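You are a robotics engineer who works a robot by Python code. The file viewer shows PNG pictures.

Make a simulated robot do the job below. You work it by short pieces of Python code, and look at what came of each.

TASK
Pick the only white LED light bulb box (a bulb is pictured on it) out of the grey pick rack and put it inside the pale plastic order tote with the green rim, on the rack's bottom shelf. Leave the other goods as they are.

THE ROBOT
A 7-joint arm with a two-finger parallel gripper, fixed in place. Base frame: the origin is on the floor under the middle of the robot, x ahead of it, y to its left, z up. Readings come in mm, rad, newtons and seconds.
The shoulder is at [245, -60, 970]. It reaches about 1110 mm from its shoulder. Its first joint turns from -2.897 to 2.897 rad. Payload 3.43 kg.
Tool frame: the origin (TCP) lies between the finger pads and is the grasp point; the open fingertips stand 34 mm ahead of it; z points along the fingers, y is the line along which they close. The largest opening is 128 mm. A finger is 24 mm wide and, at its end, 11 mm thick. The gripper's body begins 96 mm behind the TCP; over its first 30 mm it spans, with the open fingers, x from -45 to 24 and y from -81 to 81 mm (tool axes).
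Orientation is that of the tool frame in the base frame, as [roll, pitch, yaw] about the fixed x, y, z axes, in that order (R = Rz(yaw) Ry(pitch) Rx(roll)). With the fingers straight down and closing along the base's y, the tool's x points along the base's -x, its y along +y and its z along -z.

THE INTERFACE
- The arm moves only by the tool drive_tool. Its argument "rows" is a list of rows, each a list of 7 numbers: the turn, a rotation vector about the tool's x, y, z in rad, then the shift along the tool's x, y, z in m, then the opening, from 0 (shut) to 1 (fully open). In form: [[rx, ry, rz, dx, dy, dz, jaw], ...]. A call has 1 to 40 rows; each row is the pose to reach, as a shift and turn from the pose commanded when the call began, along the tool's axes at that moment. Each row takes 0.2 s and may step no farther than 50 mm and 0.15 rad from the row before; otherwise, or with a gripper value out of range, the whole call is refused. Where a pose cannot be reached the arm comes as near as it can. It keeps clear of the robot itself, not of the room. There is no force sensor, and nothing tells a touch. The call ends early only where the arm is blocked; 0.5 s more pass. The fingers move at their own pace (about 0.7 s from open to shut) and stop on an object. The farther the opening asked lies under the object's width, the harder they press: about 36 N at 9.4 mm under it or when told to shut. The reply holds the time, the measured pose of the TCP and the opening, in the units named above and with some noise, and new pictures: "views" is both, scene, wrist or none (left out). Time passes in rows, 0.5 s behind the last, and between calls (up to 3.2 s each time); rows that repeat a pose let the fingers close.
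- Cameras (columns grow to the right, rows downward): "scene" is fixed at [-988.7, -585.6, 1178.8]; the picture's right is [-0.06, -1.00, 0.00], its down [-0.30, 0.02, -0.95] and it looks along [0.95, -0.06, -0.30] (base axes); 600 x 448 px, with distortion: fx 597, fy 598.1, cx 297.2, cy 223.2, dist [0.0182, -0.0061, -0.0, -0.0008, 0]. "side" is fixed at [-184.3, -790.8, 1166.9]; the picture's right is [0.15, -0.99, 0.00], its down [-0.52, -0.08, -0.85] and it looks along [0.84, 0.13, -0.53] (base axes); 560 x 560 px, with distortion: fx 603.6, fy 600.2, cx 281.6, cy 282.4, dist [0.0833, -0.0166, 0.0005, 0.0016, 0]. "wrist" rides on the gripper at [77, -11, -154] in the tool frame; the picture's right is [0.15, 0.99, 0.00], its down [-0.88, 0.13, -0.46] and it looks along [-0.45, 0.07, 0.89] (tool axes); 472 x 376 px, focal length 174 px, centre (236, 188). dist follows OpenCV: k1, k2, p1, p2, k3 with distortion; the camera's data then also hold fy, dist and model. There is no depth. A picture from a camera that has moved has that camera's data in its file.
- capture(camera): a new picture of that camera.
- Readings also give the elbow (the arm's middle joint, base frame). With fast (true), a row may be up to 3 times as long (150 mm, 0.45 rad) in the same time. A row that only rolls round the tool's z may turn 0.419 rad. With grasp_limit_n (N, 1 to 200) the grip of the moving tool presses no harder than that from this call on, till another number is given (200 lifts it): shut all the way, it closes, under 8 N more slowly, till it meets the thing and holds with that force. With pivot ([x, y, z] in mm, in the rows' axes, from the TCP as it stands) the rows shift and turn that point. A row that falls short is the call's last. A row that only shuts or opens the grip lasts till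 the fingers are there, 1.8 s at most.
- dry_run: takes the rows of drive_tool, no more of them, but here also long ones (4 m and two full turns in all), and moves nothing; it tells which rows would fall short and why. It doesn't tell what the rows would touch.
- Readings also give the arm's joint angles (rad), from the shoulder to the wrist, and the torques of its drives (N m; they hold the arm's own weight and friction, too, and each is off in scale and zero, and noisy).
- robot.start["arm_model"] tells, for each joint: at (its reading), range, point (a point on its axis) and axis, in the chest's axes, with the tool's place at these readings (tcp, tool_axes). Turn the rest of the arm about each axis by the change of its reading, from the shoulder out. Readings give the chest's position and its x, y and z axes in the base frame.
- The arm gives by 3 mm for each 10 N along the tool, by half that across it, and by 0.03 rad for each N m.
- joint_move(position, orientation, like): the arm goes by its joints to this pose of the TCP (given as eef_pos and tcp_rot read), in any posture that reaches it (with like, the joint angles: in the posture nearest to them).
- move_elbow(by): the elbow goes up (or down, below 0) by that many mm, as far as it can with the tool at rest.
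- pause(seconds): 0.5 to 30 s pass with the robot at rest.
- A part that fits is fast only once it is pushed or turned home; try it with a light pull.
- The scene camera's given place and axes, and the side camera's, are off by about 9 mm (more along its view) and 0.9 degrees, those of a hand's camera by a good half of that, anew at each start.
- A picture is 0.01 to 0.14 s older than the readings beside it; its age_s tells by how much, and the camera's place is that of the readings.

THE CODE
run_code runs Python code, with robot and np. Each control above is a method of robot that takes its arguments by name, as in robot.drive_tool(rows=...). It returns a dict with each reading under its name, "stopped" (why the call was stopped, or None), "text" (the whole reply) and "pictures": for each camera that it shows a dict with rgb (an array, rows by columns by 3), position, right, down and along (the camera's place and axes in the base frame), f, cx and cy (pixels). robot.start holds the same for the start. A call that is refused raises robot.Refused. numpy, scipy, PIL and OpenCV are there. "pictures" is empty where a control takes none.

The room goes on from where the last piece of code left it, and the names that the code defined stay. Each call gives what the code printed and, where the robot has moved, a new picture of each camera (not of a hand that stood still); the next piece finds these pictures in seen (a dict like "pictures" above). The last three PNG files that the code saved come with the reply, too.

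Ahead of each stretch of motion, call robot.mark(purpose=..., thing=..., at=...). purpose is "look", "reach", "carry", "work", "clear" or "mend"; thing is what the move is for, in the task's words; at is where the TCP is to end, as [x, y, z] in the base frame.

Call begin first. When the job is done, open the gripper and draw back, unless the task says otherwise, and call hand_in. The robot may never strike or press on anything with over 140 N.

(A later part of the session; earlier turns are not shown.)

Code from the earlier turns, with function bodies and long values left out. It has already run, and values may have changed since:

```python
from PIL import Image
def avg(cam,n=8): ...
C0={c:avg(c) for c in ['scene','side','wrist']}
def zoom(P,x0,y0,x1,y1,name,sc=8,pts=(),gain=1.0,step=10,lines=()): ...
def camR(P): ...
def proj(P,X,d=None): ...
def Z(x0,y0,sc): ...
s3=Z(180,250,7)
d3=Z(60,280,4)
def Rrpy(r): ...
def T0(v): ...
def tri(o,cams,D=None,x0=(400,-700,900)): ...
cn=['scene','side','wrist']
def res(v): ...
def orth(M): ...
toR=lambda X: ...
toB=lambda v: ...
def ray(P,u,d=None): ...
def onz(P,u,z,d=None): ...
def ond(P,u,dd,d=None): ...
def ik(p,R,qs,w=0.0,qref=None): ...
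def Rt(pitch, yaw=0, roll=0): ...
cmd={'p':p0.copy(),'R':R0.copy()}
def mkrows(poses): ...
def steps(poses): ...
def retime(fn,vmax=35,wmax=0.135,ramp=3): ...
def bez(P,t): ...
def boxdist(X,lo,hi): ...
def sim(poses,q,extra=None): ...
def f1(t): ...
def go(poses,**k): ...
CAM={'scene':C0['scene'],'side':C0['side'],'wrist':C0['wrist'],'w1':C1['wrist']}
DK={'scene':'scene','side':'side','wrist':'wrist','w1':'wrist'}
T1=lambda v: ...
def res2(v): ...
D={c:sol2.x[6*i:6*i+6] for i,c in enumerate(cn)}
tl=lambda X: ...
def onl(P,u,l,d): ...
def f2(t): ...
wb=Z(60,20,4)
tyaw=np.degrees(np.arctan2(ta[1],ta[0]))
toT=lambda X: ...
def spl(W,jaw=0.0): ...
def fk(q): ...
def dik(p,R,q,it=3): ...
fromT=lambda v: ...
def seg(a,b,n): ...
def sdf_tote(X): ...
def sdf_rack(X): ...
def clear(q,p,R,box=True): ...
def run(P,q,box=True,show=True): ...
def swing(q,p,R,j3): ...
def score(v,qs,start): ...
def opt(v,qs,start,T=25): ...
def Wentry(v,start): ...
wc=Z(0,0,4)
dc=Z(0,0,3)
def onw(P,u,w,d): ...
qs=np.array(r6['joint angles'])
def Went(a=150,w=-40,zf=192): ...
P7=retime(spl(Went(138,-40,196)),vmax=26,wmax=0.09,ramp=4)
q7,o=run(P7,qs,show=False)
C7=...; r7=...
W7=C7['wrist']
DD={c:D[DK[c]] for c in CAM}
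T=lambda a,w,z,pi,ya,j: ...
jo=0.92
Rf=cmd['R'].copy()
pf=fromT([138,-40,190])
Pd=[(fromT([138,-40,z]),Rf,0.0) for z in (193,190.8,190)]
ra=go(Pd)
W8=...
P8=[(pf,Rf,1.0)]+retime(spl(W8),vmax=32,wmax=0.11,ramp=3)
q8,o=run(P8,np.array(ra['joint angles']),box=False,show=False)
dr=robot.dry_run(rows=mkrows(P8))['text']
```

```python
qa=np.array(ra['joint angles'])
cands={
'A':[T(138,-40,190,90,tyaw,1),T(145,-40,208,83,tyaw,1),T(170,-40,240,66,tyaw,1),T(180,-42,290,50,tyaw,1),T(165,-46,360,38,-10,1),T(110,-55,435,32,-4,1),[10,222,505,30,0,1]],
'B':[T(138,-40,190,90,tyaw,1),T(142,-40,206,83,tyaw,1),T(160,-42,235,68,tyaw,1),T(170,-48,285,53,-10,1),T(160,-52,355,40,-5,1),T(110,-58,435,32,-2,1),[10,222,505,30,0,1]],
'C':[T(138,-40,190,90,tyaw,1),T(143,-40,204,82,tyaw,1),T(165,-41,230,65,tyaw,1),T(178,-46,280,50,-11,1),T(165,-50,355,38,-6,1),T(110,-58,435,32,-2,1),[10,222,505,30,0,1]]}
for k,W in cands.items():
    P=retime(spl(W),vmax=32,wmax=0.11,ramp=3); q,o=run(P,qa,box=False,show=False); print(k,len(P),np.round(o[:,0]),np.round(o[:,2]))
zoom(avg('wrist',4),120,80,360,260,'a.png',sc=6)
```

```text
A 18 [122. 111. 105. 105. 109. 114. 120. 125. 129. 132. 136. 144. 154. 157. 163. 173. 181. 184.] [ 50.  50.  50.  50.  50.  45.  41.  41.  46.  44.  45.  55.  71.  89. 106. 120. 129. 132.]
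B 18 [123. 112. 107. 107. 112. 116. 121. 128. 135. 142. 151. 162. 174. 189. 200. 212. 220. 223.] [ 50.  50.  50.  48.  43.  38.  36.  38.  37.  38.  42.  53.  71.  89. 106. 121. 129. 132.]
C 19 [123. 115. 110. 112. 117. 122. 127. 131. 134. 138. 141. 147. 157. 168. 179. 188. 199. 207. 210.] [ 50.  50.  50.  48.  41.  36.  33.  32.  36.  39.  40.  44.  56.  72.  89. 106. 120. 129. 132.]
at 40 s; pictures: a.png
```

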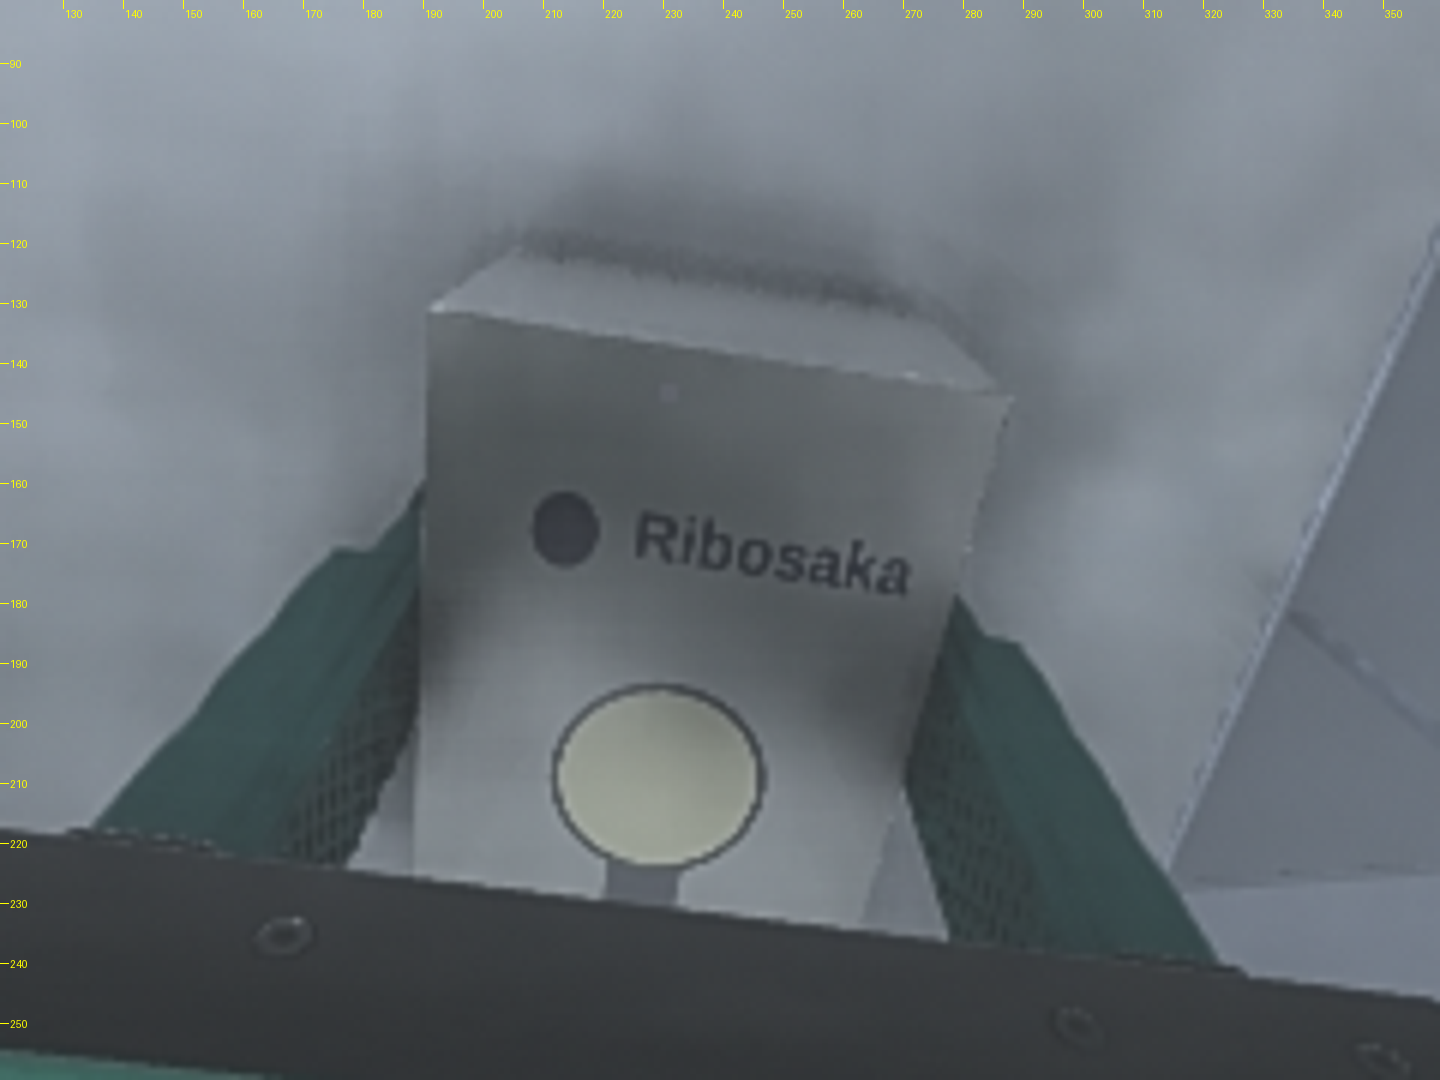

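```python
P8=[(pf,Rf,1.0)]+retime(spl(cands['A']),vmax=32,wmax=0.11,ramp=3)
dr=robot.dry_run(rows=mkrows(P8))['text']; print(dr)
if 'every row is in reach' in dr:
    robot.mark(purpose='clear',thing='white LED light bulb box',at=[float(x) for x in P8[-1][0]])
    r8=go(P8)
    C8={c:avg(c,6) for c in cn}
    zoom(C8['wrist'],60,20,420,300,'a.png',sc=4,gain=1.1)
    zoom(C8['side'],0,0,560,560,'b.png',sc=3,gain=1.1,step=20)
    dif=np.abs(C8['scene']['rgb'].astype(int)-C0['scene']['rgb'].astype(int)).max(2)
    Image.fromarray(np.clip(dif*5,0,255).astype(np.uint8)).resize((1200,896)).save('c.png')
```

```text
every row is in reach
time_s: 45.2
eef_pos: [501.9, -564.6, 506.5]
tcp_rot: [-3.14, -1.044, -0.792]
finger_gap: 128.1
joint angles: [1.553, 1.487, 0.019, 2.086, -1.25, -0.894, 1.524]
joint torques: [0.5, -35.41, 1.67, 1.84, -3.09, 0.06, -0.09]
elbow: [253.0, -518.0, 967.5]
joints allow a turn about the tool's z of: [1.571, -4.538]
chest position: [258.6, -0.2, 966.9]
chest axes: [[0.9999, 0.0, -0.0136], [0.0, 1.0, 0.0001], [0.0136, -0.0001, 0.9999]]
stopped None rack [  9.918 221.122 506.5  ] err [-0.68  -0.562  1.5  ] [-0.003 -0.003  0.002] elbow [-198.796   77.731  967.5  ]
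at 45 s; pictures: scene, wrist, side, a.png, b.png, c.png
```

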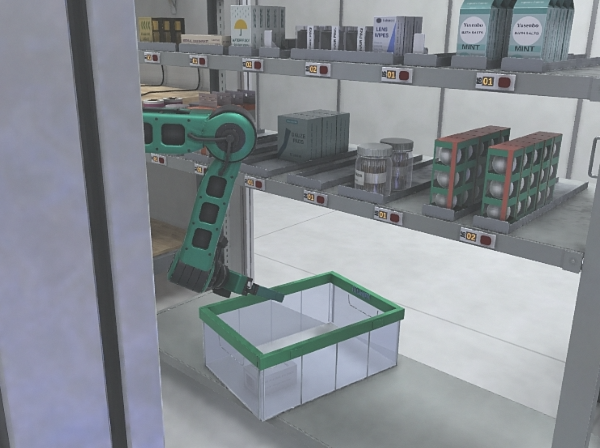

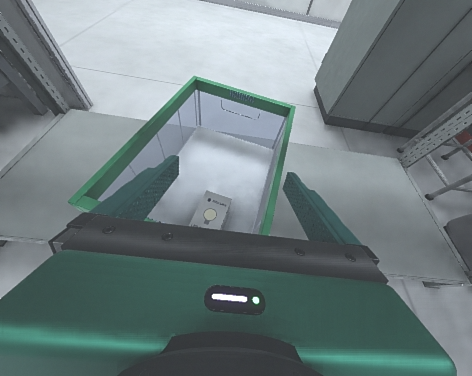

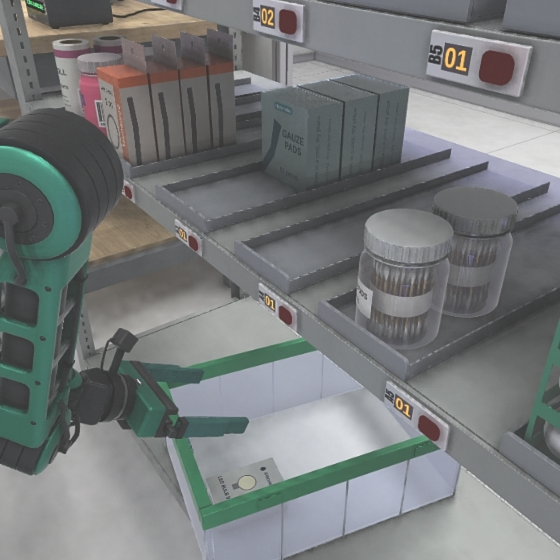

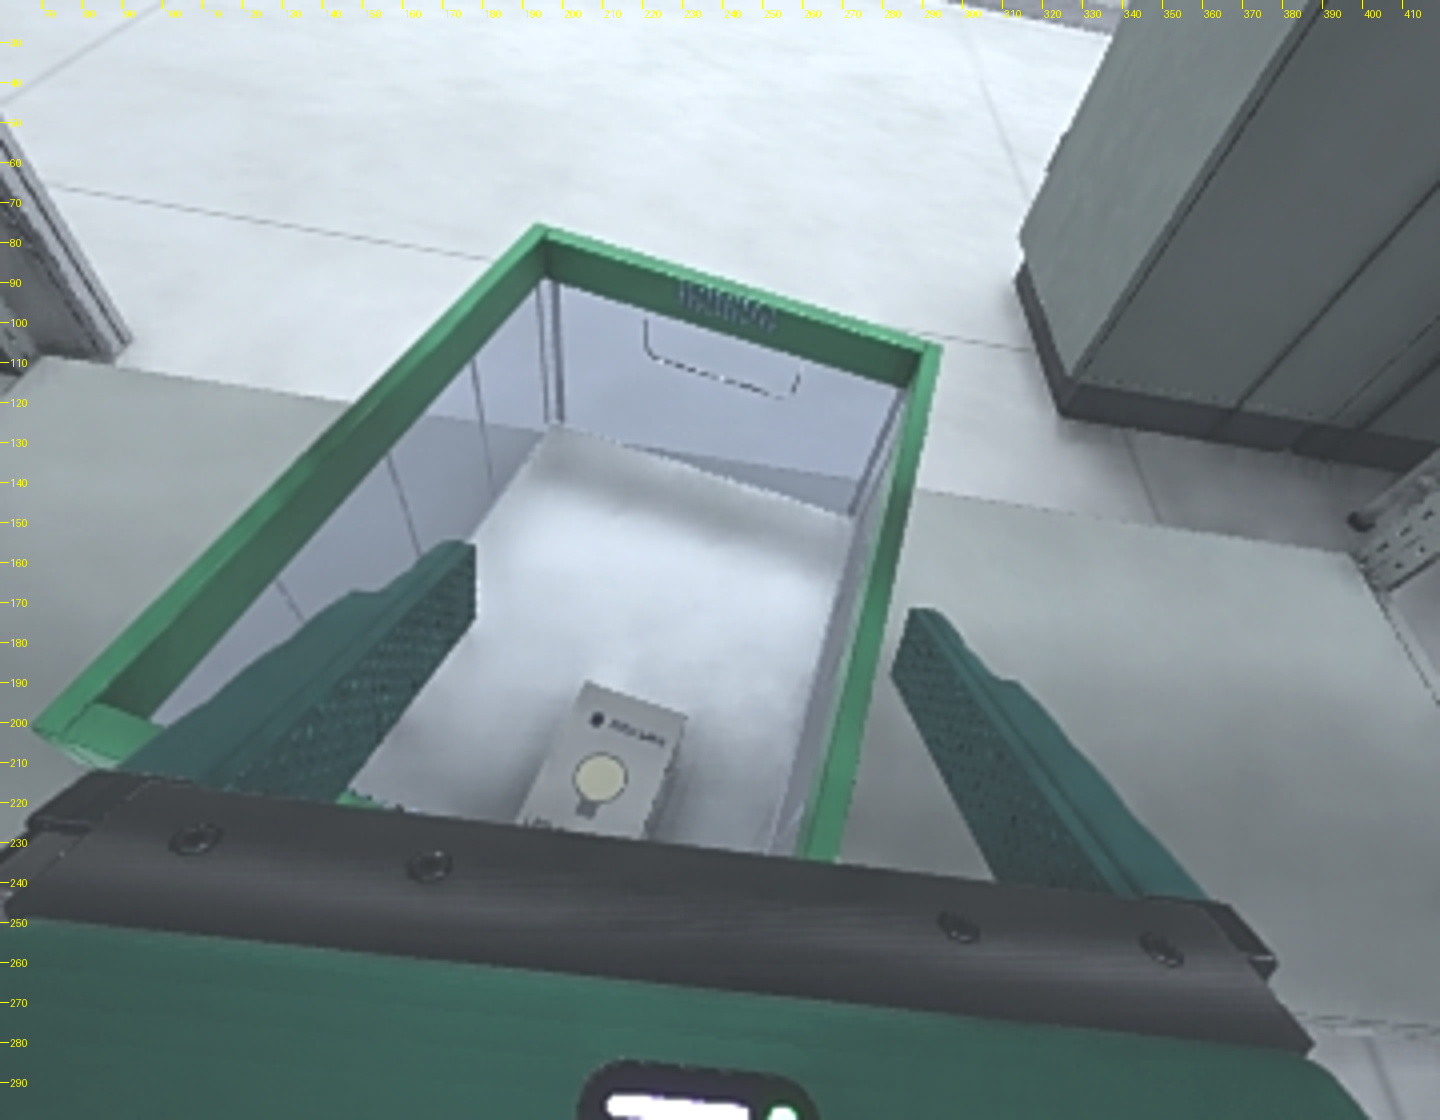

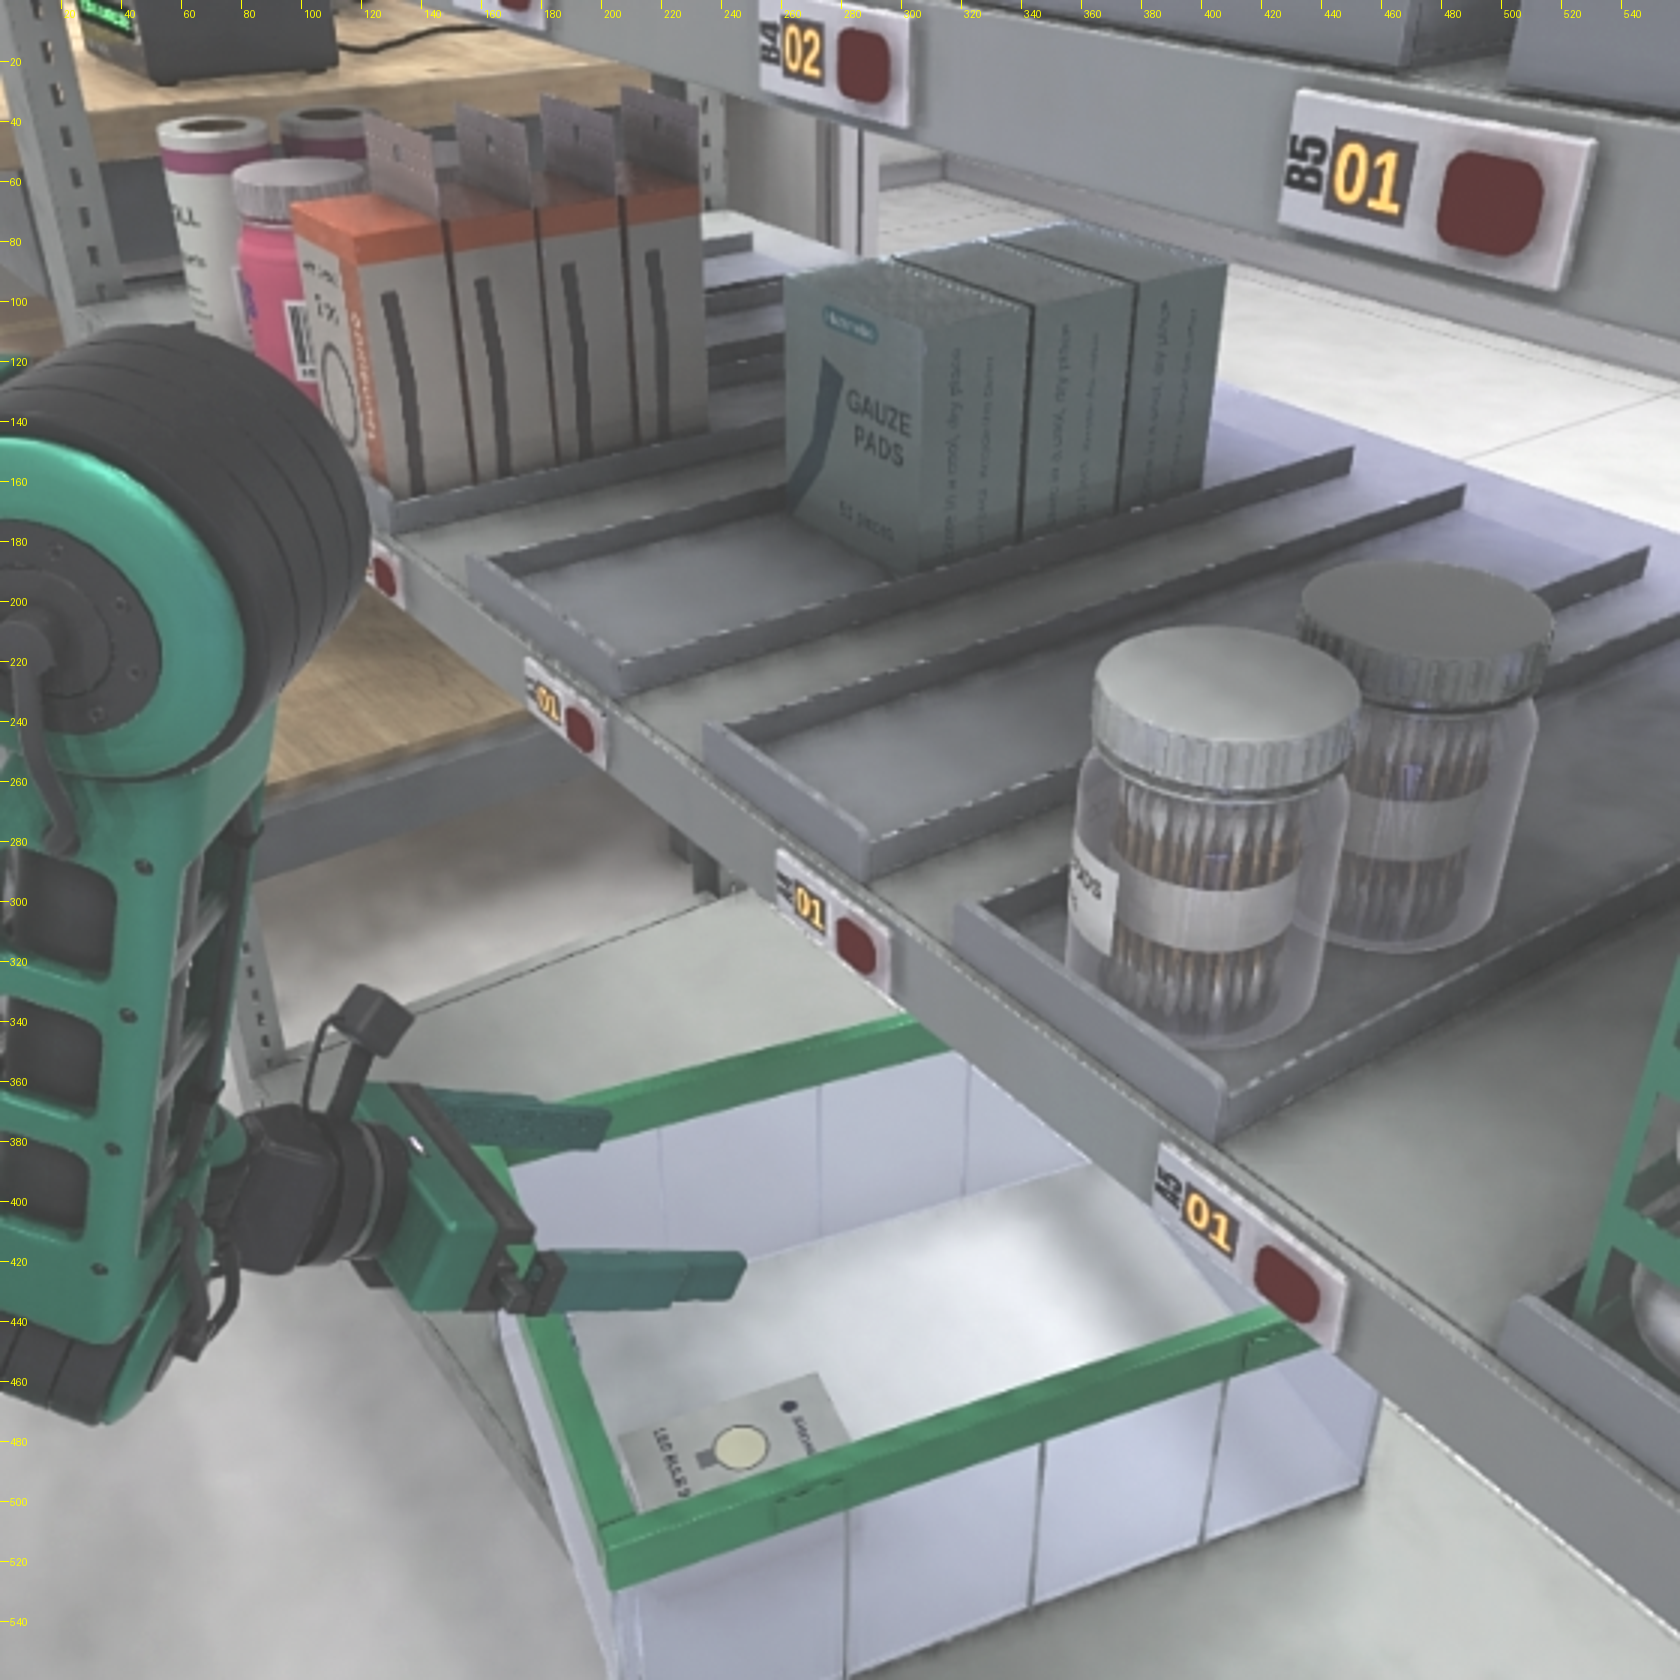

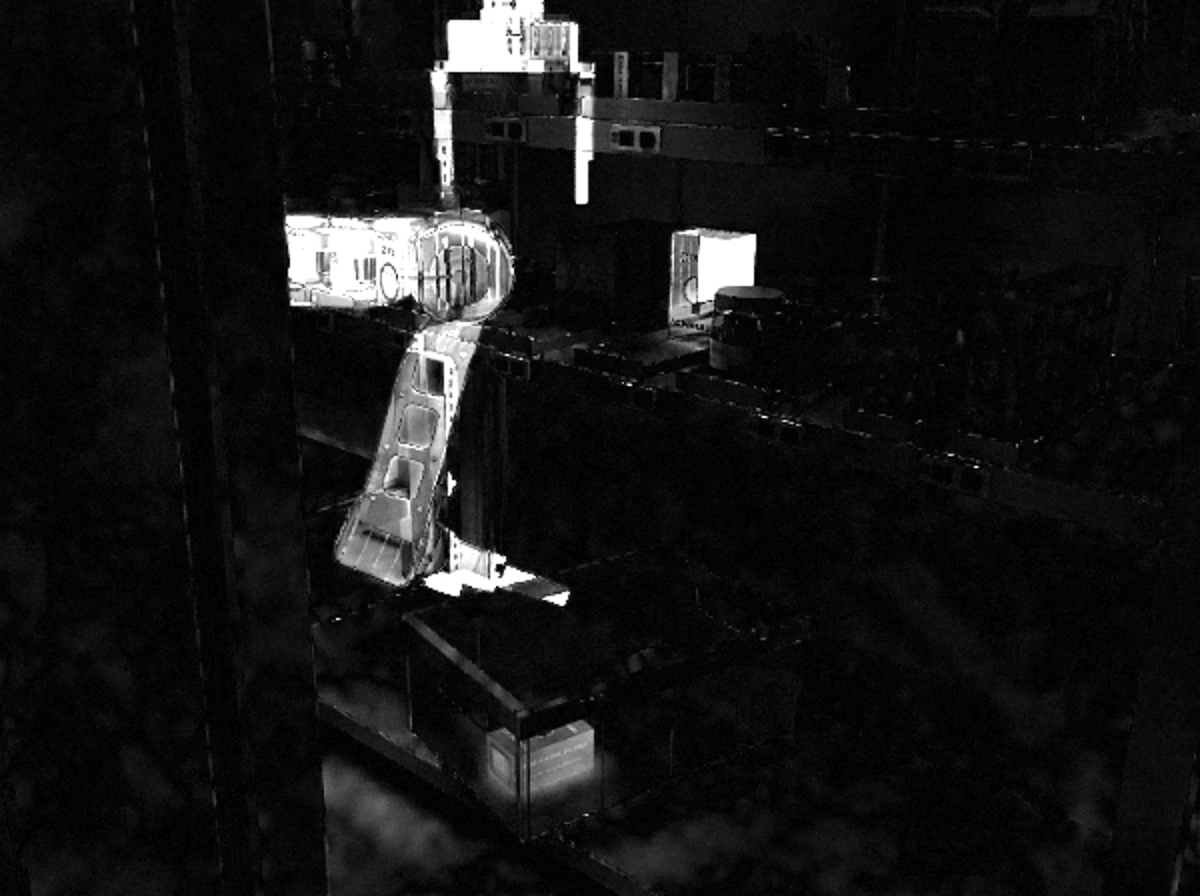

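```python
a=onz(C8['wrist'],wb(586,681),211,D['wrist']); b=onz(C8['wrist'],wb(687,717),211,D['wrist']); print(toT(a),toT(b),np.linalg.norm(a-b))
X,e=tri(dict(wrist=wb(586,681),side=dc(818,1373)),C8,D); print(toT(X),e)
zoom(C8['wrist'],170,170,260,240,'a.png',sc=12)
```

```text
[188.309  -3.183 211.   ] [187.276 -82.764 211.   ] 79.58722014751767
[188.473  -3.123 211.55 ] [-0.    -0.148 -0.061  0.076]
at 45 s; pictures: a.png
```

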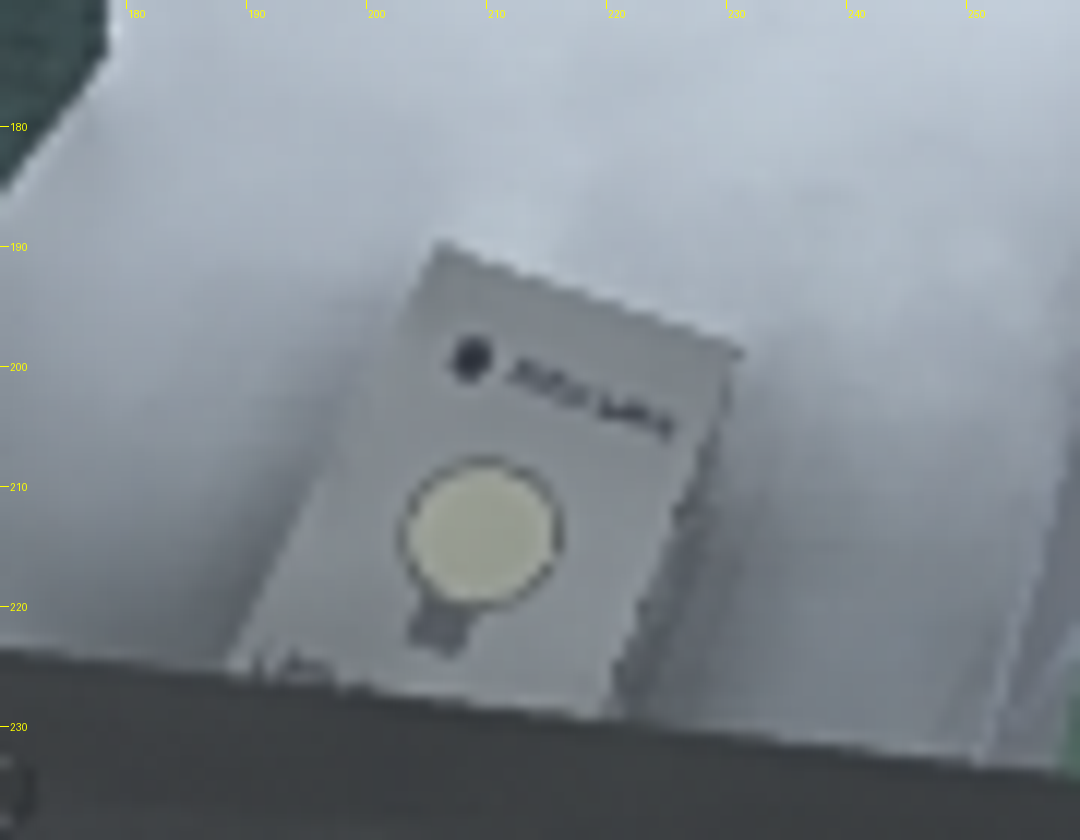

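Request:
hand_in()

```text
Handed in.
```

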